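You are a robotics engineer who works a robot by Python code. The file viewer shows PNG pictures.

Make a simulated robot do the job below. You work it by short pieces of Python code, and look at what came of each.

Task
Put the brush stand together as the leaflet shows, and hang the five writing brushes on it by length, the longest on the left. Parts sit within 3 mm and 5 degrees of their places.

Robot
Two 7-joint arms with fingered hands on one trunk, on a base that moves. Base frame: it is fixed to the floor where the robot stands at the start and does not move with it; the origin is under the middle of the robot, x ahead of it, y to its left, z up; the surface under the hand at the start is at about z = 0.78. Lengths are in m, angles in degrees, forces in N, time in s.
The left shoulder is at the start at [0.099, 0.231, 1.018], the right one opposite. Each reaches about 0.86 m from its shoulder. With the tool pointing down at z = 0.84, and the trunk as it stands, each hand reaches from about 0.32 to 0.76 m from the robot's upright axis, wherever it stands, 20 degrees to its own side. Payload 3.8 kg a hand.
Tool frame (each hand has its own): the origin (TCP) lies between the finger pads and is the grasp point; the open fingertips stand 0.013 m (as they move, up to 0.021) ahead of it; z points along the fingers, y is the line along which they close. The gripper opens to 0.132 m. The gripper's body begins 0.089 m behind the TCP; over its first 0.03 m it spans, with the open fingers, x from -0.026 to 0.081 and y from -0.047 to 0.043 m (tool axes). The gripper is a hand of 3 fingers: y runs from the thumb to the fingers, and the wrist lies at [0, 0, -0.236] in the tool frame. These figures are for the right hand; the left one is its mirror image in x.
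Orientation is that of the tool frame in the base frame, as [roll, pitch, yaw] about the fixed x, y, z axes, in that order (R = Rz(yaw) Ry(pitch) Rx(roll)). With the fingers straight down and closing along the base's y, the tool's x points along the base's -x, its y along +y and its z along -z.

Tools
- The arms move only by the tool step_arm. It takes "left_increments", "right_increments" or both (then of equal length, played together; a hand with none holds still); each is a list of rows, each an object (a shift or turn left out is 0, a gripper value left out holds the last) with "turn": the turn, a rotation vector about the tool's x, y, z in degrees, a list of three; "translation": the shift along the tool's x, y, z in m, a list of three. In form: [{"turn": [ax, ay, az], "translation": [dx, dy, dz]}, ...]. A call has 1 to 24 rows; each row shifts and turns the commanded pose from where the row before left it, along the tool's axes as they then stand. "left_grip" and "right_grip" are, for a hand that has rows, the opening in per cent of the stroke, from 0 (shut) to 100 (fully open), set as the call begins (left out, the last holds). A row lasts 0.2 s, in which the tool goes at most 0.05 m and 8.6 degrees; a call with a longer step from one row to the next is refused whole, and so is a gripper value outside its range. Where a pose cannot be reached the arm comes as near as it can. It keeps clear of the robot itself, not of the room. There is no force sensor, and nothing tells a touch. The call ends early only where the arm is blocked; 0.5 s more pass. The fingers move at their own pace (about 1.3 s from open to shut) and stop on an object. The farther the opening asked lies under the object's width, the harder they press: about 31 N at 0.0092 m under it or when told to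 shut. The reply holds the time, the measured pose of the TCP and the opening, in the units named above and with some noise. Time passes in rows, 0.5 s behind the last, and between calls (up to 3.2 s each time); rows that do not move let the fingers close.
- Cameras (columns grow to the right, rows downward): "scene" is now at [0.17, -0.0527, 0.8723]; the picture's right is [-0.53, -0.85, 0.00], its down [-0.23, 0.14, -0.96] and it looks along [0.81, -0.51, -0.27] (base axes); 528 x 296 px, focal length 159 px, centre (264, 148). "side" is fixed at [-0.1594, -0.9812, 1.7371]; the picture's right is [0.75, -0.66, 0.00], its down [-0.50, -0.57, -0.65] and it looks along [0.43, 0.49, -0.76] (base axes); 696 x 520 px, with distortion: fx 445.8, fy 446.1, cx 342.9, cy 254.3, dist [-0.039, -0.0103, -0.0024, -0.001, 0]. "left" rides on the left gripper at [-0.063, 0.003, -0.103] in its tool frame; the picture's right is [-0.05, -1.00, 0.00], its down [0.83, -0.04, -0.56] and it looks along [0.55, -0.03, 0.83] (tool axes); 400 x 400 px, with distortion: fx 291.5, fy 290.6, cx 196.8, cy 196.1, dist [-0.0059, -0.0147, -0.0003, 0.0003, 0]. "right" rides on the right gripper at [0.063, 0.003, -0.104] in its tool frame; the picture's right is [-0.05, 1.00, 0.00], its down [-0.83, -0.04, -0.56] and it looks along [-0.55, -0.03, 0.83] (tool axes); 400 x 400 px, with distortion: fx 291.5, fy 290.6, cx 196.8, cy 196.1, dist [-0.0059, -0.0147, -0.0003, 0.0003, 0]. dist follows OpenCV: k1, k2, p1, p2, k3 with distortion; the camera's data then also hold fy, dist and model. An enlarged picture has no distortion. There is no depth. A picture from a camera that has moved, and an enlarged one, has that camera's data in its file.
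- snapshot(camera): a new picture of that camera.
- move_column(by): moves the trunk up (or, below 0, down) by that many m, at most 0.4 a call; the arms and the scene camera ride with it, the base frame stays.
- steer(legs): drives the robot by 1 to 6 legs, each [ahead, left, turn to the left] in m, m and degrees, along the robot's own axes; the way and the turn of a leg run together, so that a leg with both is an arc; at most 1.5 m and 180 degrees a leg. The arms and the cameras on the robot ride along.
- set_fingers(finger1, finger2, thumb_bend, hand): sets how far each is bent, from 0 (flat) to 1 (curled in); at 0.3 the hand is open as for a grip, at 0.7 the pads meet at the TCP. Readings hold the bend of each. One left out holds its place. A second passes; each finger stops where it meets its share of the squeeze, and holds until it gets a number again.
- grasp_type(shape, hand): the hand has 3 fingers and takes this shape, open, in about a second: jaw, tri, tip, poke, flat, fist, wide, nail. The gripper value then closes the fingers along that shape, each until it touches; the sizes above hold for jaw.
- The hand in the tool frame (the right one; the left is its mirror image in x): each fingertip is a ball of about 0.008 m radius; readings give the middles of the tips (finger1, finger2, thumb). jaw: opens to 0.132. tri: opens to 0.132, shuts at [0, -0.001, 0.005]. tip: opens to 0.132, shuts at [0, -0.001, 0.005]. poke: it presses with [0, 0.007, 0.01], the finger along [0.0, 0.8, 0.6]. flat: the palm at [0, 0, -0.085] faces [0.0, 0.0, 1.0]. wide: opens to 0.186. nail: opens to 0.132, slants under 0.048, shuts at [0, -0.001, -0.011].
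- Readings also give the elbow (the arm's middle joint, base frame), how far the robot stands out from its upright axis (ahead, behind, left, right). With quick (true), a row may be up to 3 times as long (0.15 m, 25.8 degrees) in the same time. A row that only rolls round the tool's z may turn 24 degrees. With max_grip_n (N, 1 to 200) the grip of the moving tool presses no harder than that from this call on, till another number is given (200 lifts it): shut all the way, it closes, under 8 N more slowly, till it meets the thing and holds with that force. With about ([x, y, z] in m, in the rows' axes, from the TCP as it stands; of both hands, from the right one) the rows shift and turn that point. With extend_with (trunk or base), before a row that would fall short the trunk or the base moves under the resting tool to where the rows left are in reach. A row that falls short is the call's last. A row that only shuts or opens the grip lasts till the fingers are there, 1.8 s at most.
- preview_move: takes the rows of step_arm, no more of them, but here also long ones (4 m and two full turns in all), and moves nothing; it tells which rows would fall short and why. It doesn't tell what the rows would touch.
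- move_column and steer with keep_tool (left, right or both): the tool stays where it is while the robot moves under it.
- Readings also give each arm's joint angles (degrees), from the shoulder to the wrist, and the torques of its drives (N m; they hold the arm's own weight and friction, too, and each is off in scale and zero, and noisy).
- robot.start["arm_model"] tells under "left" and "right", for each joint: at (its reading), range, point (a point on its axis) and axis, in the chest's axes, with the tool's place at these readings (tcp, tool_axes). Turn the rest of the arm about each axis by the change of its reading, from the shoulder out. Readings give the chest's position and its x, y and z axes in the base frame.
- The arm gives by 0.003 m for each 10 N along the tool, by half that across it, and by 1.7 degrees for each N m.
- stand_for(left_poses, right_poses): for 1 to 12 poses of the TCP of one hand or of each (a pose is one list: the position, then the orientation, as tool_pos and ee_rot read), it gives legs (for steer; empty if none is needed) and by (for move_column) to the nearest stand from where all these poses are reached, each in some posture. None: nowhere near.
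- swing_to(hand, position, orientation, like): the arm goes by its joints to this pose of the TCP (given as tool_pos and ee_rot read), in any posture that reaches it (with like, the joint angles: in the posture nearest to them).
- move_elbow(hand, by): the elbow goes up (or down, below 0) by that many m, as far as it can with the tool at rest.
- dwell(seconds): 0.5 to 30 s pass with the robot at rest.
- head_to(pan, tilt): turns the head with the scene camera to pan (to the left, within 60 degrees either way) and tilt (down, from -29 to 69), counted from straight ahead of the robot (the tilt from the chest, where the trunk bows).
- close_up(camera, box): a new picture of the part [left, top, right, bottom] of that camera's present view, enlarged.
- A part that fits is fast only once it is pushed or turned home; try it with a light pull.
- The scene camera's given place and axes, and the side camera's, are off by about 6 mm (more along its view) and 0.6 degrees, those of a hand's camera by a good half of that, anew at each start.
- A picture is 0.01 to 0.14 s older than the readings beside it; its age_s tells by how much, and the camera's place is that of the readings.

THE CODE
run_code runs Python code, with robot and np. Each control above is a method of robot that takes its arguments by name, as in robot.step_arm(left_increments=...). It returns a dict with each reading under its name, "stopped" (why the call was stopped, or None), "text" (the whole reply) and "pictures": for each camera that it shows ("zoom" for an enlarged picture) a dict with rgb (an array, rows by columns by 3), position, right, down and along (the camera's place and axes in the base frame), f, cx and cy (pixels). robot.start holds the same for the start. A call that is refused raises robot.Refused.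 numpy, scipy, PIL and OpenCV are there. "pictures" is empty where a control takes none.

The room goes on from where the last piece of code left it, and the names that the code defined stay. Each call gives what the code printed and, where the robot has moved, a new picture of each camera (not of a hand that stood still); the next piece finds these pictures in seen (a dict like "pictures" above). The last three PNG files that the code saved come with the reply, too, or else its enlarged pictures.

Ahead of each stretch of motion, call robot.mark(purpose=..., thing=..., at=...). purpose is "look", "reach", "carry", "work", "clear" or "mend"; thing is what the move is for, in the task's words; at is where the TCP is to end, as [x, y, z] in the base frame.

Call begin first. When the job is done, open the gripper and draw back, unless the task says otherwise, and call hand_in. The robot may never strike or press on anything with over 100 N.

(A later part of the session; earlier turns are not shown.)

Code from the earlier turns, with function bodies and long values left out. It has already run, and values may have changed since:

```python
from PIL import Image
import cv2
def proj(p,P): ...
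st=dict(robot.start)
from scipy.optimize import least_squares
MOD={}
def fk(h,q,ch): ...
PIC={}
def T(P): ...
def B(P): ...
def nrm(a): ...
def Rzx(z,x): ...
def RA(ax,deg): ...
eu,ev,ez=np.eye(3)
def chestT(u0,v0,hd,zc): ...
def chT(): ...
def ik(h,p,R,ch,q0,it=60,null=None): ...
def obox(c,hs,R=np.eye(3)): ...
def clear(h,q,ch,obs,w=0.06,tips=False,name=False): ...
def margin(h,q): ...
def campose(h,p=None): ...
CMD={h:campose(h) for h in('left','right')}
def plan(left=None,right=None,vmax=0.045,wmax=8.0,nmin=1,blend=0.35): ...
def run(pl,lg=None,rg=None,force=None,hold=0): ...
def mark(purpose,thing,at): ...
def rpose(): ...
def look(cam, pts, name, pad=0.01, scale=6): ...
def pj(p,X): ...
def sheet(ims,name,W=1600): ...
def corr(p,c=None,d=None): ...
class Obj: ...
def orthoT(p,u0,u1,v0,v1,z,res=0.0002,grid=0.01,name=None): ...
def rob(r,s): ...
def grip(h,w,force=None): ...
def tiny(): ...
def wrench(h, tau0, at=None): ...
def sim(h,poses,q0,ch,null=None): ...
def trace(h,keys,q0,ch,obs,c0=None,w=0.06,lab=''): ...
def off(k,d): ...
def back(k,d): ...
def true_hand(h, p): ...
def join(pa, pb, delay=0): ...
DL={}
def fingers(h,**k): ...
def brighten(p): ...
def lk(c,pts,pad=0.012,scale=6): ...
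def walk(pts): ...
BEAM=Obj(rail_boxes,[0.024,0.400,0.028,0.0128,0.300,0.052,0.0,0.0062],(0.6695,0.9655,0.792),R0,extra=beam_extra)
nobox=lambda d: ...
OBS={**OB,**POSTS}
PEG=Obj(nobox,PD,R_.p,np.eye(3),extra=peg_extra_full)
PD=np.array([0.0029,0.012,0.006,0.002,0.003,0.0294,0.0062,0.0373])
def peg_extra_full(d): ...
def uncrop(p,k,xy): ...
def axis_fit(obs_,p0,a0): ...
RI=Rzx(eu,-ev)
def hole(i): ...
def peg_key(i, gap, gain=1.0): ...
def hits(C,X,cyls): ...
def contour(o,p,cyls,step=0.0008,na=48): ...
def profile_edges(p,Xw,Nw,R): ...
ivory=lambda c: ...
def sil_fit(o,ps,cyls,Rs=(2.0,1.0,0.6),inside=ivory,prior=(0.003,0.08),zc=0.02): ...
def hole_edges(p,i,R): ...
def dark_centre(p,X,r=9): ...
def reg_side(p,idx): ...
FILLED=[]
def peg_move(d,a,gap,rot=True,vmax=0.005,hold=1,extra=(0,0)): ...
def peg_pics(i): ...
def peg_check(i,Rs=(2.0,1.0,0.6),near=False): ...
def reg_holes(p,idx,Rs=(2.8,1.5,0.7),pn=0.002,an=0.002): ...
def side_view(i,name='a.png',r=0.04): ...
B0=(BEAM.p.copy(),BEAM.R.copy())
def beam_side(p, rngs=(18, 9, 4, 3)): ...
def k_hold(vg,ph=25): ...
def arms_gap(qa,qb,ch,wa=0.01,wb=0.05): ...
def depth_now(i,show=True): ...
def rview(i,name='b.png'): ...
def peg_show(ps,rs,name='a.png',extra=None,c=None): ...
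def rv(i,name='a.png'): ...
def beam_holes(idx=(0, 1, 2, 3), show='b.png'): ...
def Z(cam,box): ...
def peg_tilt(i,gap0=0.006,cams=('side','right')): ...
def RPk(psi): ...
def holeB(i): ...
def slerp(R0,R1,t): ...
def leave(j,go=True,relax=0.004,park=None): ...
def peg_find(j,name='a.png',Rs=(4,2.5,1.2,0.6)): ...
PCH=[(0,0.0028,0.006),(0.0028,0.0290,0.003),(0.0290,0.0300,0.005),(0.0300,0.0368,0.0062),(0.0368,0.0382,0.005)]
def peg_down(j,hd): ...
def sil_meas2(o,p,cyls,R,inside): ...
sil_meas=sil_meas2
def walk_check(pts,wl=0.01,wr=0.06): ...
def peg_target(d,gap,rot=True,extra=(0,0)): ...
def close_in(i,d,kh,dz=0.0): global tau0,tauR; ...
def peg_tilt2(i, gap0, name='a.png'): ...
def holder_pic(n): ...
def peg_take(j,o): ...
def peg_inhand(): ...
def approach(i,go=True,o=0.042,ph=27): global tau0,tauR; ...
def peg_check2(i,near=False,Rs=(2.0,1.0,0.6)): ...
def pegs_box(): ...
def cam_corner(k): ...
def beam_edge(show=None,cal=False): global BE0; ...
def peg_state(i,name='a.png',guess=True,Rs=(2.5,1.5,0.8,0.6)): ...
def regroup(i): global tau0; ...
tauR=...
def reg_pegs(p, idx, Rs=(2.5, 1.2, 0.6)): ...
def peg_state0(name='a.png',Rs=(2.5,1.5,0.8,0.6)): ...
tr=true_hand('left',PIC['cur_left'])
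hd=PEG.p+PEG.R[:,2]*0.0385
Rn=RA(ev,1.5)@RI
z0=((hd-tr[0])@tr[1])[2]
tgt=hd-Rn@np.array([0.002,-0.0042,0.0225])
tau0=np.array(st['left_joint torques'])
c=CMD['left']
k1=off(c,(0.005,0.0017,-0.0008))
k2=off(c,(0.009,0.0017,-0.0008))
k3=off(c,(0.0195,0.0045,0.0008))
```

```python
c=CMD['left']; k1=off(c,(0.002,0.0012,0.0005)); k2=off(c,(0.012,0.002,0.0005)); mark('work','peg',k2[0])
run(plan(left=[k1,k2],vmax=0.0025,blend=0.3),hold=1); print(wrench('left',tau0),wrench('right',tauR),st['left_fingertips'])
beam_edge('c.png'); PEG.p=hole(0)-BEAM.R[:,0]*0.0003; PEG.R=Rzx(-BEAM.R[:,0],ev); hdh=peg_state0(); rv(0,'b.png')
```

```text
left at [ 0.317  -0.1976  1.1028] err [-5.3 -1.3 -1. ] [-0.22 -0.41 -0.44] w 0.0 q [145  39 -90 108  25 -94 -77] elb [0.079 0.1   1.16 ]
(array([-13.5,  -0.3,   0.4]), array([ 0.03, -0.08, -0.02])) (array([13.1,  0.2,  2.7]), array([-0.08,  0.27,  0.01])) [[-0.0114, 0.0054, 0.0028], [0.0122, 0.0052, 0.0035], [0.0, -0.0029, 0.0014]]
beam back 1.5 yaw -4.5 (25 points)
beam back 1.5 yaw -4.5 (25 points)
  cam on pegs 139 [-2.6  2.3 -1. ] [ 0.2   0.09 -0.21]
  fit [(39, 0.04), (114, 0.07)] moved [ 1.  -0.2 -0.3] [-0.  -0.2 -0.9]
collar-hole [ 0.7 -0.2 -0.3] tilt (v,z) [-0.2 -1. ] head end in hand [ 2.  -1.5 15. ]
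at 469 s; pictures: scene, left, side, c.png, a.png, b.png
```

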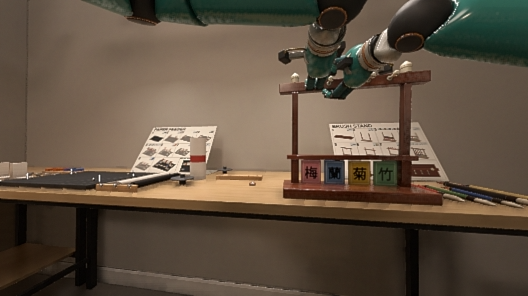

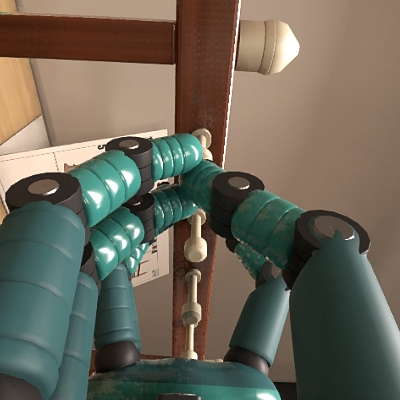

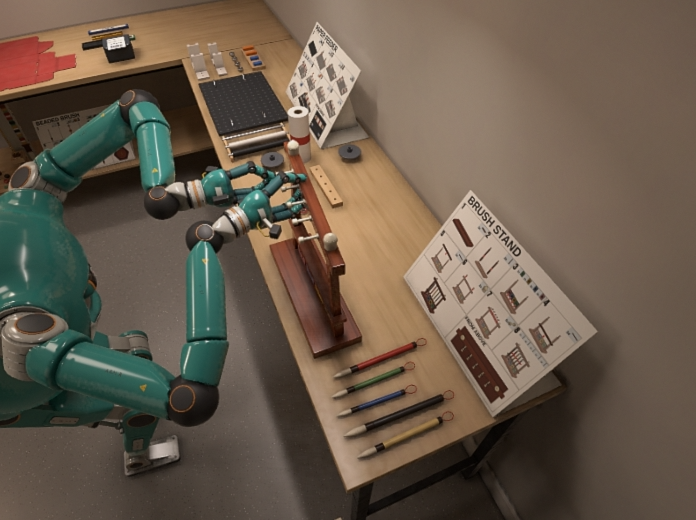

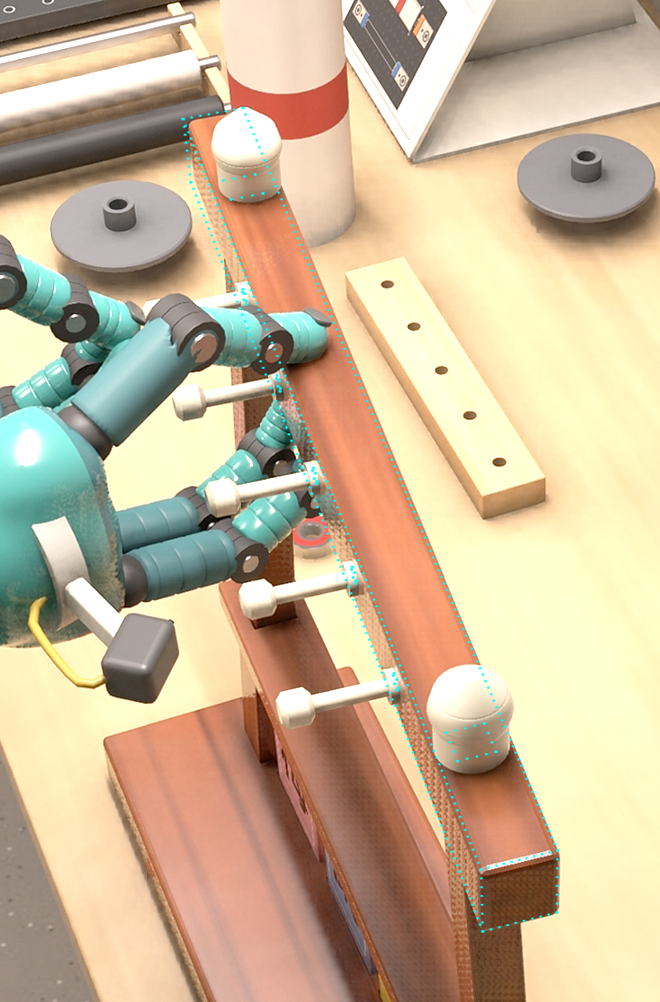

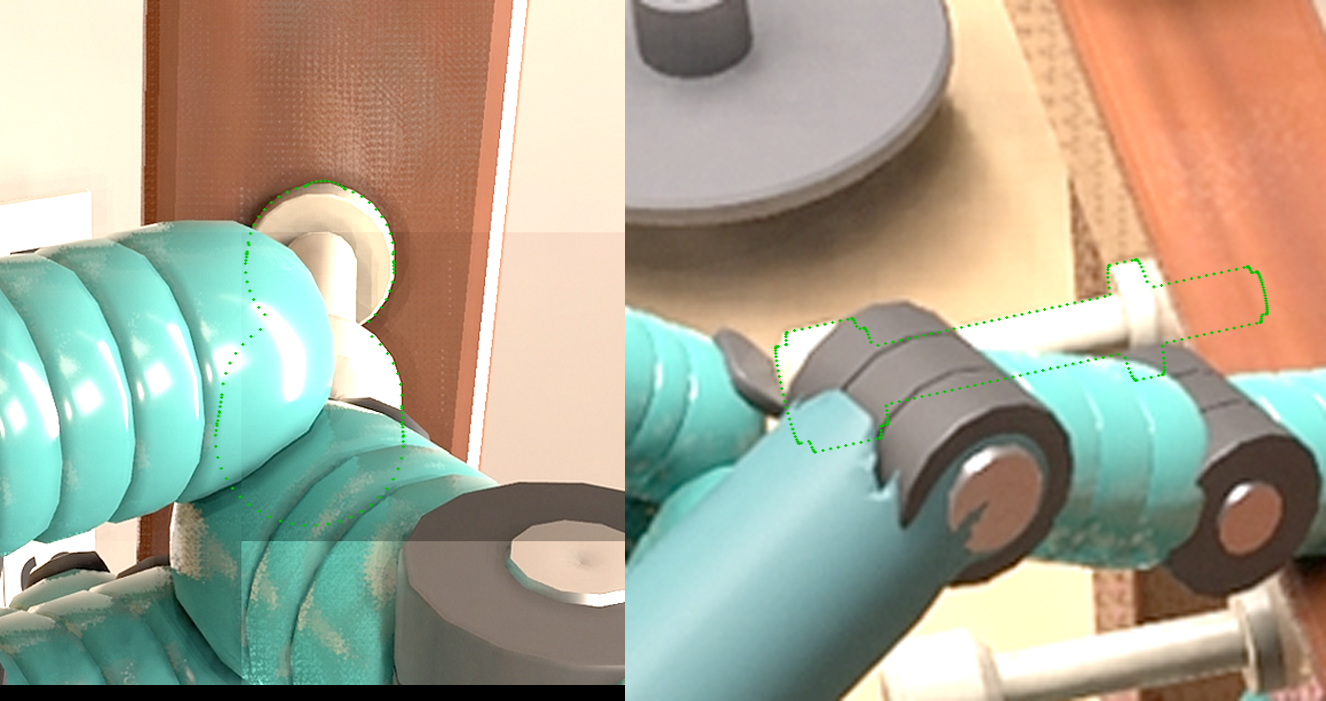

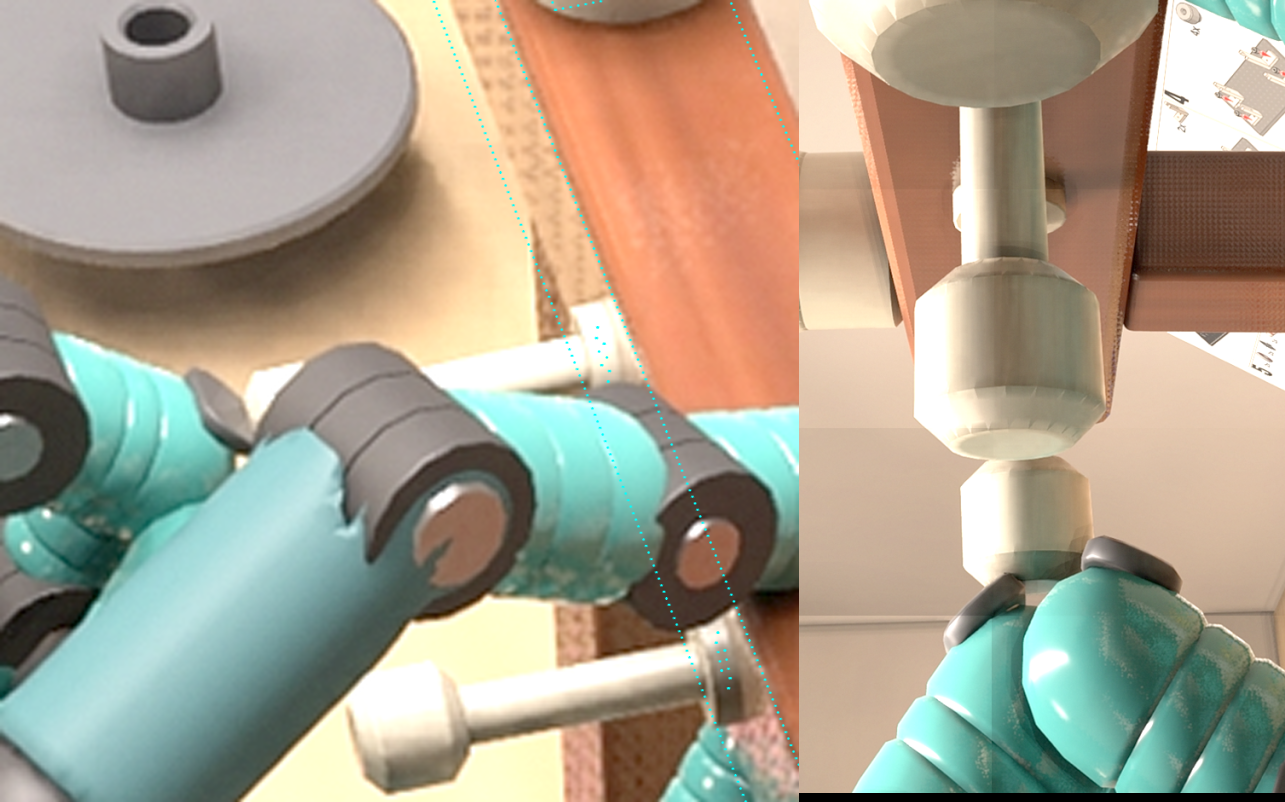

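```python
FILLED.append(0)
pb=lk('side',[(u,v,0.79) for u in(0.27,0.58) for v in(-0.52,-0.76)],0.01); PIC['br1_side']=pb
im=orthoT(pb,0.26,0.59,-0.77,-0.51,0.787,res=0.0003,grid=0.02); Image.fromarray(im).save('a.png')
ims=[orthoT(PIC[n],0.26,0.59,-0.77,-0.51,0.787,res=0.0004,grid=0.02) for n in('br0_right','br0_left')]; sheet(ims,'b.png',1400)
print([ (n,T(PIC[n]['position']).round(2)) for n in('br0_right','br0_left','br0_side','br0_scene')]); print(MOD['right']['lim'])
```

```text
[('br0_right', array([ 0.12, -0.61,  1.28])), ('br0_left', array([ 0.55, -0.37,  1.34])), ('br0_side', array([ 0.17, -0.98,  1.74])), ('br0_scene', array([ 0.21, -0.25,  1.03]))]
[[ -66.  170.]
 [ -23.  147.]
 [-147.  147.]
 [   2.  144.]
 [-164.  164.]
 [-115.  115.]
 [-172.  172.]]
at 469 s; pictures: a.png, b.png
```

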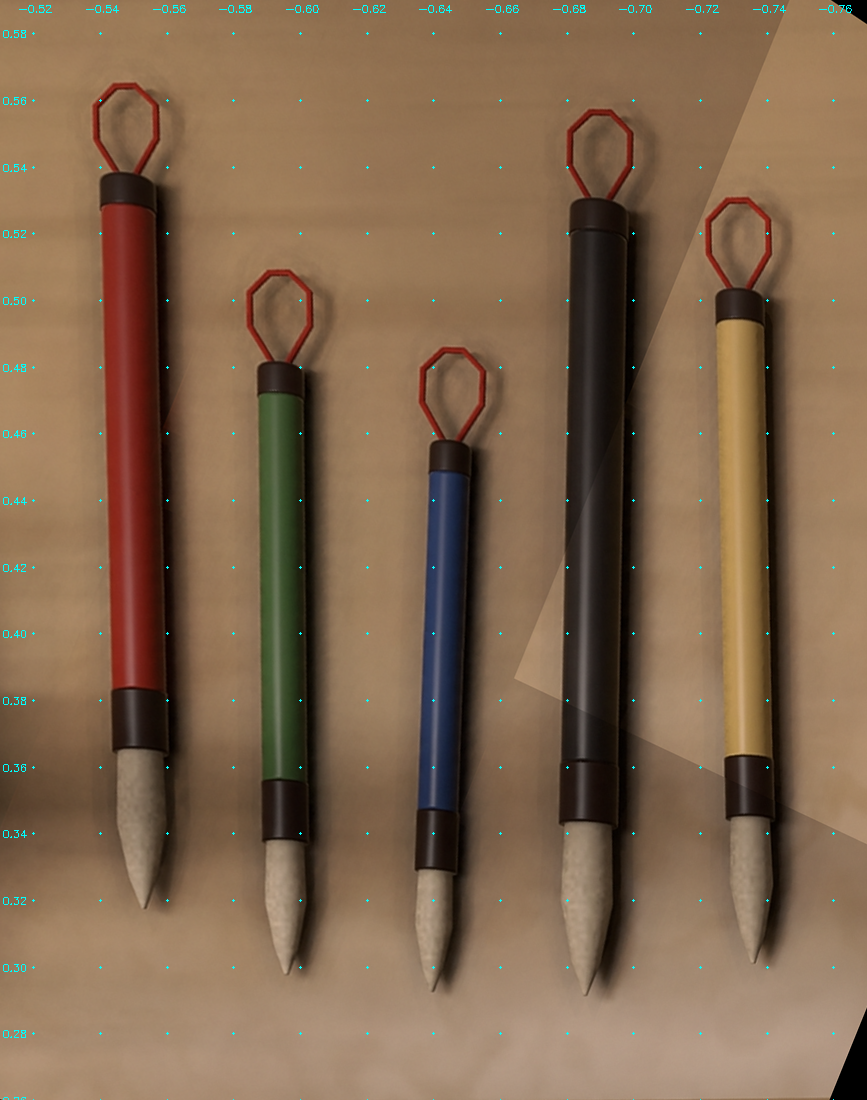

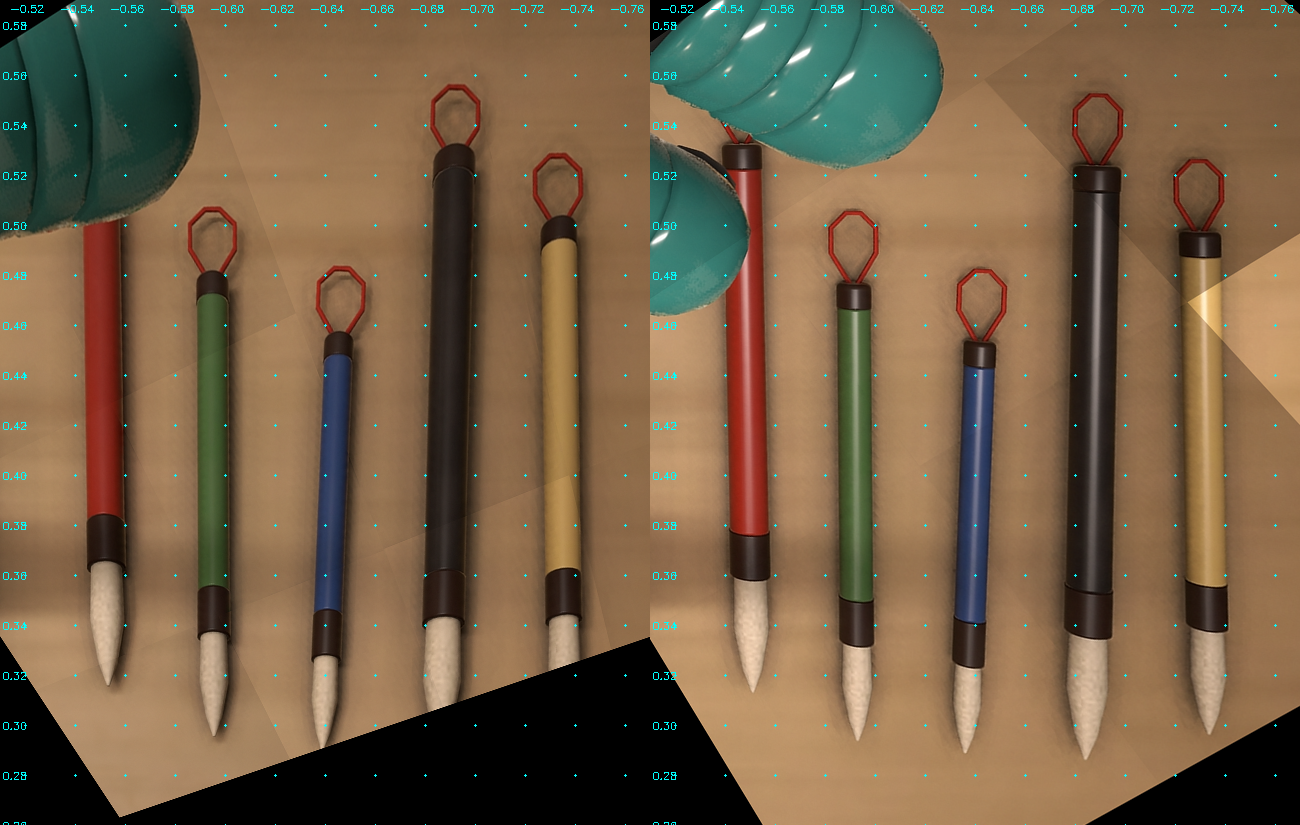

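```python
BR={'black':dict(top=(0.529,-0.6893),tip=(0.291,-0.6857),r=0.0085),'red':dict(top=(0.536,-0.548),tip=(0.317,-0.5533),r=0.0078),'yellow':dict(top=(0.502,-0.7315),tip=(0.301,-0.736),r=0.007),
    'green':dict(top=(0.480,-0.5938),tip=(0.297,-0.5958),r=0.0065),'blue':dict(top=(0.457,-0.645),tip=(0.292,-0.6398),r=0.006)}
ORD=['black','red','yellow','green','blue']; G=0.055
RH=Rzx(eu,-ez)
def k_bpick(n,z=0.796):
    b=BR[n]; a=nrm(np.r_[np.array(b['top'])-b['tip'],0]); return (np.r_[np.array(b['top']),z]-a*G,Rzx(-ez,-a))
def k_bhang(i,u=0.3405): return (np.array([u-0.005,holeB(i)[1],1.104-0.0175-G]),RH)
qR=np.array(st['right_joint angles'],float); zc=chT()[0][2]; print(qR,zc,rpose())
OBB={k:v for k,v in OBS.items()}
for rb in((-0.22,-0.38,0),(-0.22,-0.33,0),(-0.24,-0.42,0),(-0.25,-0.40,-10),(-0.20,-0.42,10)):
    ch=chestT(*rb,zc); print('== stand',rb); q=ik('right',*k_bhang(2,0.30),ch,qR+(0,0,0,0,0,0,90),it=80)[0]; c0=k_bhang(2,0.30)
    for i,n in enumerate(ORD):
        if i not in(0,1,4): continue
        kp=k_bpick(n); kM=(np.array([0.33,-0.60,0.99]),slerp(kp[1],RH,0.5)); kM2=(np.array([0.27,-0.50,1.03]),RH)
        q=trace('right',[kM2,kM,off(kp,(0,0,0.06)),kp],q,ch,OBB,c0=c0,w=0.03,lab=n+' pick')
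        c0=k_bhang(i); q=trace('right',[off(kp,(0,0,0.06)),kM,kM2,k_bhang(i,0.29),c0],q,ch,OBB,c0=kp,w=0.02,lab=n+' hang'); c0=k_bhang(i,0.29)
```

```text
[  96.9   65.1  -38.7  118.    19.2  -59.7 -116.3] 1.0123 (np.float64(-0.31202789725920405), np.float64(-0.14847424467563264), 0.3000000000000007)
== stand (-0.22, -0.38, 0)
black pick right 19 rows q [ 113   14   72   42  -59 -103 -115] elb [ 0.2  -0.59  0.98] min clear -24 body @3 end 54 margin 0 jump 46 err 26.9
black hang right 22 rows q [ 85 -21 -34  92 -57 -84 -49] elb [ 0.05 -0.41  0.83] min clear -43 body @16 end -12 margin 0 jump 23 err 25.0
red pick right 21 rows q [ 117    4   68   37  -56 -103 -101] elb [ 0.19 -0.52  0.98] min clear -16 body @6 end 32 margin 0 jump 22 err 24.8
red hang right 21 rows q [ 76 -22 -31 103 -59 -79 -59] elb [ 0.03 -0.42  0.8 ] min clear -42 body @16 end -11 margin 0 jump 25 err 25.2
blue pick right 20 rows q [ 112   -6   74   76  -67 -110 -127] elb [ 0.17 -0.48  0.94] min clear -27 body @0 end 54 margin 0 jump 18 err 24.9
blue hang right 18 rows q [ 62 -22 -17 130 -45 -72 -87] elb [-0.01 -0.45  0.76] min clear -29 body @15 end -5 margin 0 jump 12 err 29.3
== stand (-0.22, -0.33, 0)
black pick right 19 rows q [ 114   22   75   35  -60 -101 -117] elb [ 0.2  -0.57  0.99] min clear -20 body @2 end 54 margin 0 jump 49 err 45.9
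black hang right 22 rows q [ 76 -22 -31 103 -59 -79 -58] elb [ 0.03 -0.37  0.8 ] min clear -42 body @17 end -11 margin 0 jump 26 err 42.9
red pick right 21 rows q [ 116    7   72   40  -59 -102 -108] elb [ 0.19 -0.49  0.98] min clear -26 body @0 end 18 margin 0 jump 26 err 44.7
red hang right 21 rows q [ 70 -22 -28 113 -57 -76 -68] elb [ 0.01 -0.38  0.78] min clear -41 body @17 end -7 margin 0 jump 24 err 43.8
blue pick right 20 rows q [ 110    0   75   74  -67 -110 -132] elb [ 0.18 -0.47  0.94] min clear -37 body @0 end 54 margin 0 jump 24 err 44.3
blue hang right 18 rows q [ 62 -21 -10 137 -37 -73 -95] elb [-0.01 -0.4   0.75] min clear -15 body @15 end 7 margin 0 jump 24 err 49.8
== stand (-0.24, -0.42, 0)
black pick right 19 rows q [ 116   18   67   27  -53 -100 -103] elb [ 0.18 -0.64  1.  ] min clear 13 body @9 end 54 margin 0 jump 28 err 0.8
black hang right 22 rows q [ 93 -21 -34  79 -54 -83 -40] elb [ 0.05 -0.44  0.86] min clear -34 body @15 end -7 margin 0 jump 28 err 0.1
red pick right 21 rows q [123  16  65   2 -50 -91 -83] elb [ 0.18 -0.62  1.04] min clear -15 body @0 end 43 margin 0 jump 41 err 10.0
red hang right 21 rows q [ 83 -21 -30  92 -57 -79 -51] elb [ 0.03 -0.46  0.82] min clear -34 body @15 end -11 margin 0 jump 46 err 9.9
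blue pick right 20 rows q [ 112   -6   71   69  -64 -110 -119] elb [ 0.14 -0.52  0.94] min clear -15 body @0 end 54 margin 0 jump 16 err 2.8
blue hang right 18 rows q [ 66 -22 -18 122 -49 -71 -79] elb [-0.02 -0.48  0.77] min clear -27 body @14 end 0 margin 0 jump 12 err 2.9
== stand (-0.25, -0.4, -10)
black pick right 19 rows q [116  28 -47  22  60 -96 -83] elb [ 0.13 -0.69  1.01] min clear 53 table @18 end 53 margin 4 jump 30 err 45.1
black hang right 22 rows q [125  -6 -68  73  -7 -94  -6] elb [ 0.09 -0.5   1.  ] min clear 58 body @14 end 62 margin 2 jump 29 err 45.0
red pick right 21 rows q [124  12 -60   9  73 -89 -79] elb [ 0.13 -0.6   1.03] min clear 18 stand_beam @17 end 33 margin 2 jump 40 err 46.3
red hang right 21 rows q [ 153  -23 -103    2   71  -63  -24] elb [ 0.01 -0.4   1.08] min clear -38 caps @11 end -11 margin 0 jump 19 err 193.9
blue pick right 20 rows q [ 123  -23 -147    2  117  -97  -47] elb [ 0.05 -0.44  0.94] min clear -30 table @18 end -27 margin 0 jump 58 err 245.3
blue hang right 18 rows q [ 145  -23 -147    2   94  -73  -10] elb [ 0.03 -0.42  1.04] min clear -27 stand_beam @17 end -27 margin 0 jump 6 err 245.7
== stand (-0.2, -0.42, 10)
black pick right 19 rows q [ 110    9   78   71  -67 -108 -129] elb [ 0.24 -0.53  0.95] min clear -38 body @3 end 54 margin 0 jump 34 err 41.8
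black hang right 22 rows q [ 83 -21 -32  93 -65 -87 -50] elb [ 0.07 -0.41  0.82] min clear -52 body @15 end -9 margin 0 jump 16 err 41.3
red pick right 21 rows q [ 112   -3   72   67  -64 -109 -113] elb [ 0.21 -0.47  0.95] min clear -42 body @5 end 4 margin 0 jump 15 err 41.6
red hang right 21 rows q [ 75 -21 -30 106 -66 -83 -59] elb [ 0.05 -0.42  0.79] min clear -51 body @15 end -8 margin 0 jump 17 err 42.0
blue pick right 20 rows q [ 111   -7   79   94  -74 -111 -136] elb [ 0.19 -0.45  0.93] min clear -40 body @4 end 54 margin 0 jump 15 err 40.6
blue hang right 18 rows q [ 60 -22 -20 135 -56 -75 -86] elb [ 0.01 -0.45  0.75] min clear -39 body @15 end -13 margin 0 jump 15 err 42.9
at 469 s; pictures: none, as the robot has not moved
```

```python
import time
GG={'black':0.11,'red':0.115,'yellow':0.095,'green':0.085,'blue':0.075}
def k_bpick(n,z=0.796):
    b=BR[n]; a=nrm(np.r_[np.array(b['top'])-b['tip'],0]); return (np.r_[np.array(b['top']),z]-a*GG[n],Rzx(-ez,-a))
def k_bhang(i,u=0.3405): return (np.array([u-0.005,holeB(i)[1],1.104-0.0175-GG[ORD[i]]]),RH)
def pitchR(t,yaw=0): return RA(ez,yaw)@RA(ev,-t)@Rzx(-ez,-eu)
def carry_keys(i):
    kp=k_bpick(ORD[i]); kh=k_bhang(i,0.30); v=kh[0][1]
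    return [off(kp,(0,0,0.05)),(np.array([0.335,-0.60,0.93]),pitchR(40)),(np.array([0.262,min(-0.45,v-0.07),0.985]),pitchR(75,8)),(kh[0]+(-0.015,-0.02,0),RH),kh]
def cyc(rb,zc,q0,verbose=False,idx=(0,1,2,3,4)):
    ch=chestT(*rb,zc); q=q0; mm=99; cl=9; em=0; jm=0; old=CMD['right']; Qs=[]
    for i in idx:
        ks=carry_keys(i); kp=k_bpick(ORD[i])
        for lab,c0,keys in(('hang',kp,ks+[k_bhang(i)]),('pick',k_bhang(i),ks[:0:-1]+[off(k_bpick(ORD[min(i+1,4)]),(0,0,0.05)),k_bpick(ORD[min(i+1,4)])])):
            CMD['right']=c0; pl=plan(right=keys)['right']; Q,e=sim('right',pl,q,ch); jm=max(jm,np.abs(np.diff(np.vstack([q,Q]),axis=0)).max()); q=Q[-1]
            m=min(margin('right',x) for x in Q); c=min((clear('right',x,ch,OBB,0.025,name=True) for x in Q[::2]),key=lambda t:t[0]); e=max(np.linalg.norm(fk('right',x,ch)[0]-p[0]) for x,p in zip(Q[::2],pl[::2]))
            mm=min(mm,m); cl=min(cl,c[0]); em=max(em,e)
            if verbose: print(' ',ORD[i],lab,len(Q),q.round().astype(int),'elb',fk('right',q,ch)[2][3].round(2),'m %d clear %d %s e %.1f'%(m,c[0]*1000,c[1],e*1000))
            if em>0.02 and not verbose: CMD['right']=old; return mm,cl,em,jm
    CMD['right']=old; return mm,cl,em,jm
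t0=time.time(); res=[]
for ur in(-0.31,-0.28,-0.25):
  for vr in(-0.45,-0.38,-0.31):
    for hd_ in(0,-15):
      rb=(ur+(0.055 if hd_ else 0),vr+(0.02 if hd_ else 0),hd_); ch=chestT(*rb,zc)
      for nm,qi in(('flip',np.array([110,40,-55,45,70,-90,-85.])),('norm',np.array([110,40,55,45,-70,-90,-85.]))):
        q0,e=ik('right',*k_bpick('black'),ch,qi,it=80)
        if e>0.001: continue
        r=cyc(rb,zc,q0,idx=(0,1,4)); res.append((rb,nm,q0,r)); print(np.round(rb,3),nm,q0.round().astype(int),'margin %d clear %d err %.1f jump %d'%(r[0],r[1]*1000,r[2]*1000,r[3]))
    if time.time()-t0>80: break
print(time.time()-t0)
```

```text
[-0.28 -0.45  0.  ] flip [110  43 -53  41  73 -98 -69] margin 0 clear 18 err 0.1 jump 28
[-0.28 -0.45  0.  ] norm [ 113    9   65   41  -53 -105 -106] margin 0 clear -19 err 0.1 jump 28
[ -0.225  -0.43  -15.   ] flip [116  26 -55  34  72 -97 -73] margin 2 clear 15 err 1.8 jump 41
[ -0.225  -0.43  -15.   ] norm [ 117   -2   62   34  -50 -103 -103] margin 0 clear -46 err 5.5 jump 41
[-0.28 -0.38  0.  ] flip [109  48 -53  38  73 -98 -77] margin 0 clear 18 err 0.1 jump 22
[-0.28 -0.38  0.  ] norm [ 113   16   67   38  -53 -104 -112] margin 0 clear -19 err 0.1 jump 22
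[ -0.225  -0.36  -15.   ] flip [116  30 -55  29  72 -96 -82] margin 1 clear 17 err 0.1 jump 26
[ -0.225  -0.36  -15.   ] norm [ 117    6   63   29  -50 -101 -108] margin 0 clear -48 err 5.6 jump 26
[-0.28 -0.31  0.  ] flip [110  49 -53  25  73 -96 -90] margin 0 clear 16 err 3.9 jump 32
[-0.28 -0.31  0.  ] norm [ 113   28   68   25  -53 -100 -113] margin 0 clear -19 err 7.2 jump 32
[-0.25 -0.45  0.  ] flip [ 105   49  -51   58   75 -101  -60] margin 0 clear 18 err 0.1 jump 18
[-0.25 -0.45  0.  ] norm [ 110    2   64   58  -55 -111 -114] margin 0 clear -33 err 2.3 jump 18
[ -0.195  -0.43  -15.   ] flip [ 111   34  -54   53   73 -101  -63] margin 0 clear 3 err 0.1 jump 20
[ -0.195  -0.43  -15.   ] norm [ 113  -10   61   54  -54 -109 -112] margin 0 clear -61 err 27.0 jump 18
[-0.25 -0.38  0.  ] flip [ 103   55  -50   55   76 -100  -68] margin 0 clear 18 err 17.5 jump 45
[-0.25 -0.38  0.  ] norm [ 109    9   65   56  -54 -110 -120] margin 0 clear -34 err 10.5 jump 17
[ -0.195  -0.36  -15.   ] flip [ 110   39  -54   51   74 -100  -71] margin 0 clear -41 err 20.0 jump 98
[ -0.195  -0.36  -15.   ] norm [ 112   -3   62   51  -53 -109 -117] margin 0 clear -62 err 22.6 jump 23
[-0.25 -0.31  0.  ] flip [102  59 -50  49  76 -99 -79] margin 0 clear -36 err 20.3 jump 49
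[-0.25 -0.31  0.  ] norm [ 109   19   67   49  -54 -108 -123] margin 0 clear -36 err 20.3 jump 19
[ -0.195  -0.29  -15.   ] flip [110  43 -54  43  74 -98 -82] margin 0 clear -77 err 21.6 jump 64
[ -0.195  -0.29  -15.   ] norm [ 113    7   63   43  -52 -106 -121] margin 0 clear -77 err 21.6 jump 23
12.584110021591187
at 469 s; pictures: none, as the robot has not moved
```

```python
for rb in((-0.275,-0.40,0),):
    ch=chestT(*rb,zc); q0,e=ik('right',*k_bpick('black'),ch,np.array([110,40,-55,45,70,-90,-85.]),it=80); print(rb,q0.round(),fk('right',q0,ch)[2][1])
    print(cyc(rb,zc,q0,verbose=True))
    for i in(0,4):
        old=CMD['right']; CMD['right']=k_bpick(ORD[i]); pl=plan(right=carry_keys(i)+[k_bhang(i)])['right']; CMD['right']=old
        q=ik('right',*k_bpick(ORD[i]),ch,q0,it=80)[0]; Q,e=sim('right',pl,q,ch)
        for x,p in zip(Q,pl): print(p[0].round(2),x.round().astype(int),fk('right',x,ch)[2][3].round(2),[(int(c[0]*1000),c[1]) for c in[clear('right',x,ch,OBB,0.025,name=True)]])
```

```text
(-0.275, -0.4, 0) [108.  48. -52.  43.  74. -98. -73.] [-0.1773 -0.635   1.0135]
  black hang 19 [120   6 -77  79  -5 -99   2] elb [ 0.12 -0.5   0.99] m 1 clear 62 postL e 0.1
  black pick 19 [113  34 -56  39  74 -98 -64] elb [ 0.15 -0.66  1.  ] m 1 clear 18 stand_beam e 0.1
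  red hang 18 [ 118   15  -78   92   -5 -102    2] elb [ 0.13 -0.55  0.99] m 0 clear 18 stand_beam e 0.1
  red pick 18 [106  55 -56  47  79 -97 -77] elb [ 0.11 -0.78  1.  ] m 0 clear 69 table e 0.1
  yellow hang 17 [ 118   24  -77  103   -3 -104    1] elb [ 0.14 -0.6   1.  ] m 0 clear 75 table e 0.1
  yellow pick 17 [108  46 -56  57  78 -99 -58] elb [ 0.13 -0.73  0.99] m 0 clear 50 stand_beam e 0.1
  green hang 16 [ 116   33  -75  113   -3 -105    0] elb [ 0.15 -0.65  1.  ] m 1 clear 52 stand_beam e 0.0
  green pick 16 [ 104   52  -52   63   77 -101  -57] elb [ 0.12 -0.77  0.98] m 0 clear 69 table e 0.1
  blue hang 16 [ 110   42  -69  121   -4 -103   -5] elb [ 0.14 -0.7   0.99] m 1 clear 76 table e 0.1
  blue pick 16 [ 104   53  -54   63   79 -100  -57] elb [ 0.12 -0.77  0.99] m 1 clear 69 table e 0.1
(np.float64(0.0), np.float64(0.018060334773043953), np.float64(7.602177709128098e-05), np.float64(21.989071654785107))
[ 0.42 -0.69  0.82] [ 110   48  -52   42   74 -100  -73] [ 0.13 -0.74  1.01] [(76, 'table')]
[ 0.41 -0.68  0.85] [ 110   52  -51   51   75 -102  -68] [ 0.12 -0.76  1.02] [(109, 'table')]
[ 0.4  -0.66  0.87] [ 106   59  -47   71   75 -100  -57] [ 0.1  -0.8   1.01] [(118, 'stand_beam')]
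[ 0.38 -0.65  0.88] [103  64 -45  86  73 -97 -48] [ 0.09 -0.82  1.01] [(109, 'stand_beam')]
[ 0.36 -0.63  0.9 ] [101  67 -44  99  70 -94 -40] [ 0.07 -0.84  1.01] [(109, 'stand_beam')]
[ 0.35 -0.61  0.92] [100  69 -43 109  65 -93 -32] [ 0.07 -0.85  1.01] [(98, 'postR')]
[ 0.33 -0.59  0.93] [ 99  69 -43 119  59 -92 -25] [ 0.06 -0.85  1.01] [(87, 'postR')]
[ 0.32 -0.56  0.94] [100  68 -44 126  51 -93 -19] [ 0.07 -0.84  1.01] [(83, 'postR')]
[ 0.3  -0.53  0.96] [101  64 -47 133  42 -96 -13] [ 0.08 -0.83  1.  ] [(90, 'postR')]
[ 0.28 -0.49  0.97] [ 103   60  -51  137   32 -100   -9] [ 0.1 -0.8  1. ] [(109, 'postR')]
[ 0.27 -0.46  0.98] [ 105   53  -56  138   22 -105   -7] [ 0.12 -0.77  0.99] [(111, 'body')]
[ 0.27 -0.42  0.98] [ 108   45  -62  136   14 -109   -5] [ 0.13 -0.73  0.99] [(89, 'body')]
[ 0.27 -0.38  0.98] [ 111   37  -67  130    7 -112   -4] [ 0.14 -0.68  0.99] [(79, 'body')]
[ 0.27 -0.33  0.98] [ 114   28  -71  121    2 -113   -3] [ 0.15 -0.63  0.99] [(82, 'body')]
[ 0.27 -0.29  0.98] [ 116   21  -74  112   -1 -113   -1] [ 0.14 -0.58  0.99] [(95, 'body')]
[ 0.28 -0.25  0.98] [ 118   13  -76  100   -4 -112    0] [ 0.13 -0.54  0.98] [(108, 'body')]
[ 0.29 -0.21  0.98] [ 120    6  -77   88   -5 -108    1] [ 0.12 -0.5   0.99] [(107, 'postL')]
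[ 0.32 -0.2   0.98] [ 120    6  -77   82   -5 -102    1] [ 0.12 -0.5   0.99] [(77, 'postL')]
[ 0.34 -0.2   0.98] [120   6 -77  79  -5 -99   2] [ 0.12 -0.5   0.99] [(62, 'postL')]
[ 0.38 -0.64  0.82] [ 105   52  -50   62   76 -103  -57] [ 0.12 -0.77  0.99] [(76, 'table')]
[ 0.38 -0.64  0.85] [ 107   54  -48   67   77 -105  -55] [ 0.11 -0.78  1.  ] [(93, 'stand_beam')]
[ 0.37 -0.63  0.87] [ 104   59  -46   80   76 -102  -48] [ 0.1 -0.8  1. ] [(88, 'stand_beam')]
[ 0.36 -0.62  0.88] [102  63 -45  92  73 -99 -42] [ 0.09 -0.82  1.  ] [(93, 'stand_beam')]
[ 0.35 -0.61  0.9 ] [101  66 -43 102  69 -96 -36] [ 0.08 -0.84  1.01] [(99, 'postR')]
[ 0.34 -0.6   0.92] [ 99  68 -42 110  65 -94 -31] [ 0.07 -0.85  1.01] [(94, 'postR')]
[ 0.33 -0.59  0.93] [ 99  69 -42 119  59 -93 -25] [ 0.06 -0.85  1.01] [(89, 'postR')]
[ 0.32 -0.57  0.94] [ 98  69 -43 126  52 -93 -20] [ 0.06 -0.85  1.01] [(87, 'postR')]
[ 0.3  -0.54  0.96] [ 99  67 -44 133  44 -95 -15] [ 0.07 -0.84  1.  ] [(94, 'postR')]
[ 0.28 -0.52  0.97] [100  64 -48 138  34 -98 -11] [ 0.08 -0.83  1.  ] [(109, 'postR')]
[ 0.27 -0.49  0.98] [ 101   59  -52  142   23 -102   -9] [ 0.1  -0.8   0.99] [(118, 'body')]
[ 0.27 -0.46  0.99] [ 104   53  -58  142   12 -107   -8] [ 0.11 -0.77  0.98] [(95, 'body')]
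[ 0.28 -0.44  1.  ] [ 107   46  -65  137    1 -112   -7] [ 0.13 -0.73  0.98] [(86, 'body')]
[ 0.29 -0.41  1.01] [ 109   40  -68  129   -5 -112   -6] [ 0.14 -0.7   0.98] [(95, 'body')]
[ 0.32 -0.41  1.01] [ 109   41  -68  124   -5 -106   -6] [ 0.14 -0.7   0.98] [(78, 'postR')]
[ 0.34 -0.41  1.01] [ 109   41  -68  121   -5 -103   -6] [ 0.14 -0.7   0.98] [(63, 'postR')]
at 469 s; pictures: none, as the robot has not moved
```

```python
RB=(-0.28,-0.40,0); rp=rpose(); ch=chT(); dw=np.array([RB[0]-rp[0],RB[1]-rp[1],0]); chB=(ch[0]+dw,ch[1])
qL=np.array(st['left_joint angles'],float); qR=np.array(st['right_joint angles'],float)
OBS['pegrow']=obox((0.339,-0.304,1.104),(0.0195,0.111,0.0062)); OBB=dict(OBS)
k1=off(CMD['left'],(-0.024,0,0))
for ph in(-10,-20):
    kL=(np.array([0.27,-0.02,1.07])-dw,RA(ez,ph)@RI); kLm=(k1[0]+(-0.03,0.06,0),k1[1])
    q1=trace('left',[kLm,kL],qL,ch,OBS,c0=k1,w=0.06,lab='left %d'%ph); print('   after walk',clear('left',q1,chB,OBS,0.1,tips=True,name=True))
r1=CMD['right']; kp=k_bpick('black'); kw=(np.array([0.30,-0.70,0.98])-dw,slerp(r1[1],kp[1],0.6))
rk=[back(r1,0.085),(np.array([0.262,-0.37,1.06]),slerp(r1[1],kp[1],0.2)),kw]
q2=trace('right',rk[1:],ik('right',*rk[0],ch,qR,it=40)[0],ch,OBS,c0=rk[0],w=0.06,lab='right')
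for t in(0.25,0.5,0.75,1): print(clear('right',q2,(ch[0]+dw*t,ch[1]),OBS,0.06,tips=True,name=True))
q3=trace('right',[off(kp,(0,0,0.06)),kp],q2,chB,OBS,c0=off(kw,dw),w=0.03,lab='pick')
q4,e=ik('right',*k_bhang(0),chB,np.array([120,6,-77,79,-5,-99,2.]),it=40); print('gap',arms_gap(q1,q4,chB,0.1,0.03))
```

```text
left -10 left 12 rows q [ 161  135 -119  135   27  -24 -114] elb [-0.26  0.4   1.02] min clear 79 pegrow @0 end 218 margin 0 jump 21 err 7.2
   after walk (np.float64(0.11072546922883236), 'stand_beam')
left -20 left 12 rows q [ 142  133 -107  128   41   -4 -123] elb [-0.27  0.4   1.06] min clear 79 pegrow @0 end 214 margin 0 jump 20 err 2.9
   after walk (np.float64(0.11036279963531798), 'stand_beam')
right right 12 rows q [  93   75  -24  119   60 -111  -74] elb [ 0.01 -0.63  1.01] min clear 68 pegrow @7 end 88 margin 3 jump 5 err 0.0
(np.float64(0.08074466413044828), 'postR')
(np.float64(0.1008969158599492), 'postR')
(np.float64(0.1292338129455204), 'stand_beam')
(np.float64(0.1644559212956607), 'table')
pick right 10 rows q [ 104   45  -36   43   59 -104  -75] elb [ 0.13 -0.73  0.97] min clear 54 table @9 end 54 margin 1 jump 14 err 0.0
gap 0.10864977553640266
at 469 s; pictures: none, as the robot has not moved
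```

```python
for P_,ph,pt in(((0.33,0.02,1.08),-10,0),((0.33,0.0,1.08),-20,0),((0.35,0.03,1.06),-20,0),((0.33,0.0,1.03),-15,15),((0.32,-0.02,1.0),-15,25),((0.34,0.02,1.0),-20,25)):
    kL=(np.array(P_)-dw,RA(ez,ph)@RA(ev,pt)@RI); kLm=(k1[0]+(-0.012,0.09,-0.01),slerp(k1[1],kL[1],0.15))
    q1=trace('left',[kLm,kL],qL,ch,OBS,c0=k1,w=0.06,lab=str((P_,ph,pt))); print('   walk',[(int(c[0]*1000),c[1]) for c in[clear('left',q1,(ch[0]+dw*t,ch[1]),OBS,0.1,tips=True,name=True) for t in(0.5,1)]],'gap %d'%(1000*arms_gap(q1,q4,chB,0.1,0.03)))
```

```text
((0.33, 0.02, 1.08), -10, 0) left 12 rows q [ 134  123 -101  120    2  -13  -81] elb [-0.22  0.4   1.09] min clear 73 pegrow @0 end 206 margin 5 jump 11 err 0.0
   walk [(183, 'roll'), (119, 'stand_beam')] gap 154
((0.33, 0.0, 1.08), -20, 0) left 12 rows q [ 145  123 -111  115   -8    1  -73] elb [-0.21  0.4   1.07] min clear 73 pegrow @0 end 208 margin 6 jump 12 err 0.1
   walk [(190, 'roll'), (99, 'stand_beam')] gap 136
((0.35, 0.03, 1.06), -20, 0) left 13 rows q [ 170  123 -136  106  -14    6  -73] elb [-0.2   0.41  1.05] min clear 73 pegrow @0 end 184 margin 0 jump 26 err 0.1
   walk [(155, 'roll'), (124, 'stand_beam')] gap 167
((0.33, 0.0, 1.03), -15, 15) left 12 rows q [ 126  121  -92  117   73  -15 -148] elb [-0.21  0.4   1.1 ] min clear 73 pegrow @0 end 175 margin 6 jump 17 err 0.0
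   walk [(181, 'flange'), (91, 'stand_beam')] gap 133
((0.32, -0.02, 1.0), -15, 25) left 12 rows q [ 134  118  -96  119   79  -28 -152] elb [-0.2   0.4   1.09] min clear 73 pegrow @0 end 165 margin 7 jump 15 err 0.1
   walk [(157, 'table'), (78, 'stand_beam')] gap 114
((0.34, 0.02, 1.0), -20, 25) left 13 rows q [ 163  119 -125  110   91  -29 -172] elb [-0.19  0.4   1.07] min clear 73 pegrow @0 end 152 margin 0 jump 24 err 7.1
   walk [(151, 'flange'), (107, 'stand_beam')] gap 150
at 469 s; pictures: none, as the robot has not moved
```

```python
for P_,ph,pt in(((0.32,-0.01,1.08),10,0),((0.32,-0.02,1.05),10,10),((0.31,-0.02,1.02),5,20),((0.33,-0.01,1.08),0,5)):
    kL=(np.array(P_)-dw,RA(ez,ph)@RA(ev,pt)@RI); kLm=(k1[0]+(-0.008,0.09,-0.005),slerp(k1[1],kL[1],0.15))
    q1=trace('left',[kLm,kL],qL,ch,OBS,c0=k1,w=0.01,lab=str((P_,ph,pt))); print('   walk',[(int(c[0]*1000),c[1]) for c in[clear('left',q1,(ch[0]+dw*t,ch[1]),OBS,0.01,tips=True,name=True) for t in(0.5,1)]],'gap %d'%(1000*arms_gap(q1,q4,chB,0.01,0.03)))
```

```text
((0.32, -0.01, 1.08), 10, 0) left 12 rows q [136 114 -98 134  10 -57 -84] elb [-0.17  0.4   1.1 ] min clear 68 pegrow @0 end 231 margin 5 jump 7 err 0.0
   walk [(207, 'stand_beam'), (83, 'stand_beam')] gap 97
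((0.32, -0.02, 1.05), 10, 10) left 11 rows q [136 112 -96 134  25 -58 -92] elb [-0.16  0.39  1.1 ] min clear 68 pegrow @0 end 217 margin 6 jump 8 err 0.0
   walk [(202, 'stand_beam'), (86, 'stand_beam')] gap 85
((0.31, -0.02, 1.02), 5, 20) left 12 rows q [ 135  115  -94  132   41  -51 -105] elb [-0.18  0.4   1.1 ] min clear 67 pegrow @0 end 199 margin 6 jump 7 err 0.0
   walk [(212, 'table'), (101, 'stand_beam')] gap 93
((0.33, -0.01, 1.08), 0, 5) left 12 rows q [136 118 -96 128  23 -38 -96] elb [-0.19  0.4   1.09] min clear 68 pegrow @0 end 232 margin 6 jump 8 err 0.0
   walk [(204, 'stand_beam'), (80, 'stand_beam')] gap 120
at 469 s; pictures: none, as the robot has not moved
```

```python
kL=(np.array((0.32,-0.02,1.05))-dw,RA(ez,10)@RA(ev,10)@RI); kLm=(k1[0]+(-0.008,0.09,-0.005),slerp(k1[1],kL[1],0.15))
mark('clear','peg',k1[0]); run(plan(left=k1,vmax=0.008))
mark('reach','black brush',kw[0]); run(join(plan(left=[kLm,kL]),plan(right=rk,vmax=0.03),delay=3),rg=0.06)
beam_edge('b.png')
tgt=[RB]
if walk_check(tgt)>0.04:
    mark('reach','black brush',kw[0]+dw); walk(tgt)
ps=lk('scene',[(0.30,v,z) for v in(-0.11,-0.50) for z in(0.78,0.90)],0.005); Image.fromarray(brighten(ps)['rgb']).save('a.png'); print(ps['rgb'].shape,T(ps['position'])); tiny()
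```

```text
left at [ 0.2982 -0.1951  1.1036] err [-0.1  1.1 -0.2] [-0.23 -0.29 -0.07] w 0.0 q [146  39 -89 111  26 -98 -77] elb [0.079 0.101 1.164]
left at [0.2888 0.2318 1.0494] err [ 0.8  0.3 -0.6] [-0.12 -0.1  -0.09] w 0.0 q [135 112 -97 134  23 -58 -91] elb [-0.164  0.395  1.106]
right at [ 0.2682 -0.4491  0.98  ] err [ 0.2 -0.6 -0. ] [-0.23  0.04  0.04] w 0.0599 q [  98   80  -34  119   64 -104  -71] elb [-0.007 -0.638  1.039]
beam back 0.1 yaw -0.1 (28 points)
walk clearance {'left': (82, 'stand_beam'), 'right': (68, 'postR')}
robot [-0.279 -0.399  0.3  ] chest [-0.225 -0.399  1.017]
(336, 936, 3) [-0.0941 -0.3854  0.9149]
at 477 s; pictures: scene, right, left, side, b.png, a.png, z.png
```

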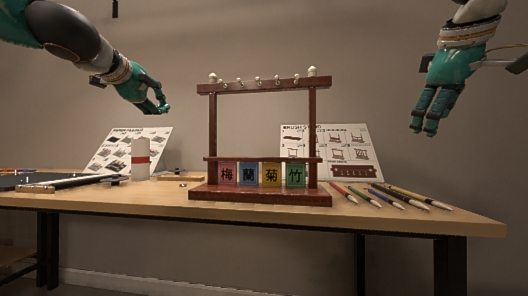

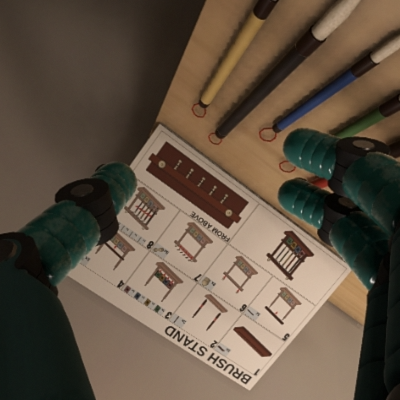

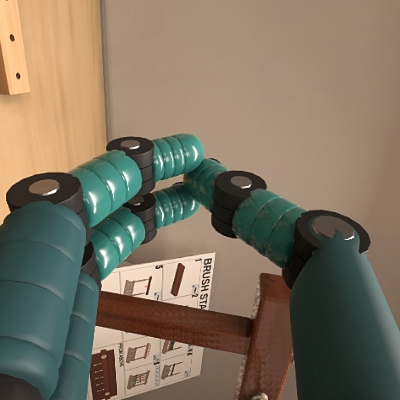

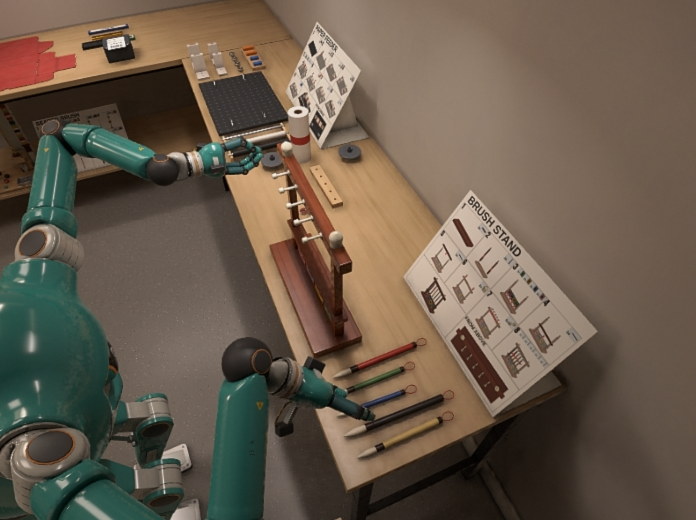

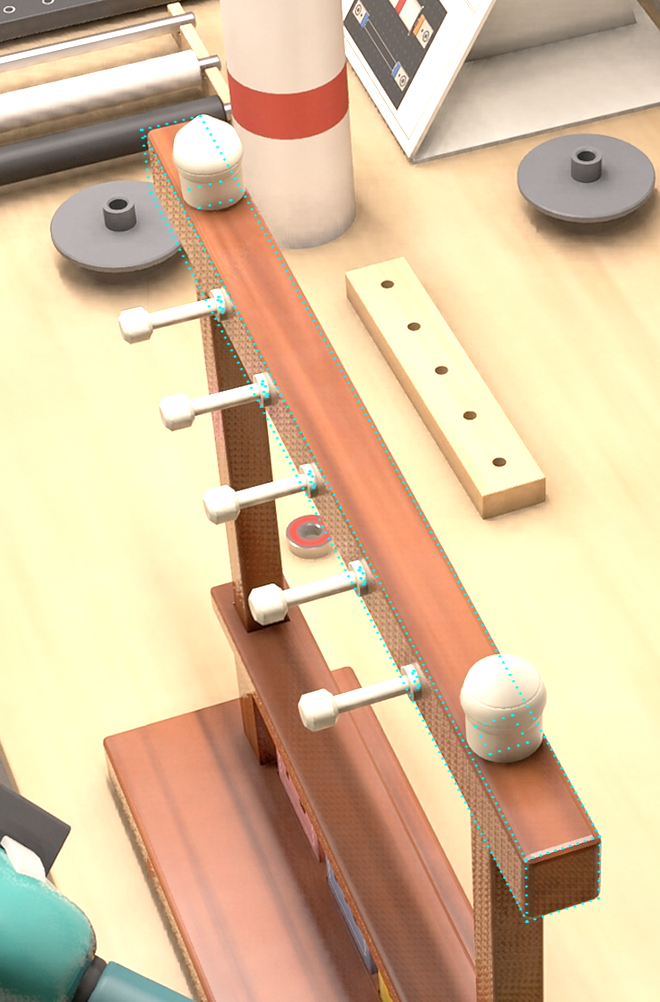

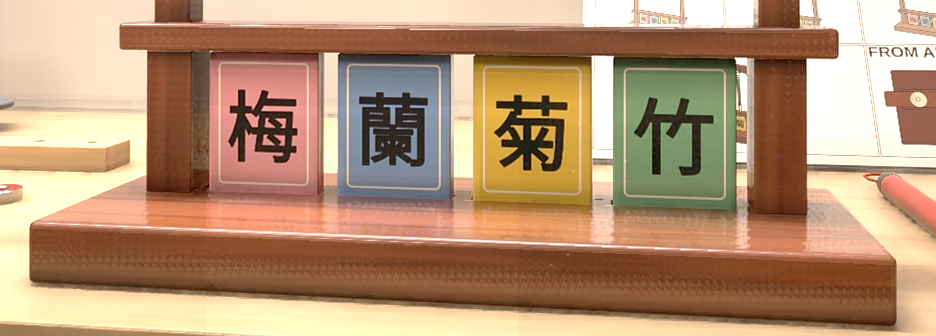

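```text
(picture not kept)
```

```python
BEAM.p,BEAM.R=B0[0].copy(),B0[1].copy()
kp=k_bpick('black',0.828); qR=np.array(st['right_joint angles'],float); trace('right',[off(kp,(-0.01,0,0.05)),kp],qR,chT(),OBS,w=0.028)
mark('reach','black brush',kp[0]); run(plan(right=[off(kp,(-0.01,0,0.05)),kp]),rg=0.028,force=10,hold=1)
DL.pop('right',None)
def brush_pic(n,name='a.png',span=0.06):
    b=BR[n]; c=campose('right'); z=0.7814+b['r']; g=k_bpick(n)[0]
    p=look('right',[(g[0]+x,g[1]+y,z) for x in(-span,span) for y in(-0.03,0.03)],'br_r',0.003,scale=4)
    return p,z,c
p,z,c=brush_pic('black'); g=k_bpick('black')[0]
Image.fromarray(orthoT(p,g[0]-0.06,g[0]+0.06,g[1]-0.04,g[1]+0.04,z,res=0.00015,grid=0.01)).save('a.png')
tips=[c[0]+c[1]@np.array(t) for t in st['right_fingertips']]; im=p['rgb'].copy()
for X in tips: cv2.circle(im,tuple(int(v*16) for v in pj(p,X)),int(16*0.0085*p['f']/((B(X)-p['position'])@p['along'])),(255,255,0),1,cv2.LINE_AA,4)
Image.fromarray(im).save('b.png'); print(st['right_fingertips']); tiny()
```

```text
right 10 rows q [ 109   47  -45   42   67 -103  -74] elb [ 0.13 -0.74  1.01] min clear 86 table @9 end 86 margin 4 jump 13 err 0.1
right at [ 0.4203 -0.686   0.8293] err [1.3 1.7 1.3] [-0.06 -0.12  0.07] w 0.0274 q [ 111   49  -53   42   75 -101  -73] elb [ 0.131 -0.739  1.017]
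[[0.0126, 0.0224, 0.0056], [-0.0117, 0.0217, 0.0051], [-0.0004, -0.0232, 0.004]]
at 480 s; pictures: scene, right, side, a.png, b.png, z.png
```

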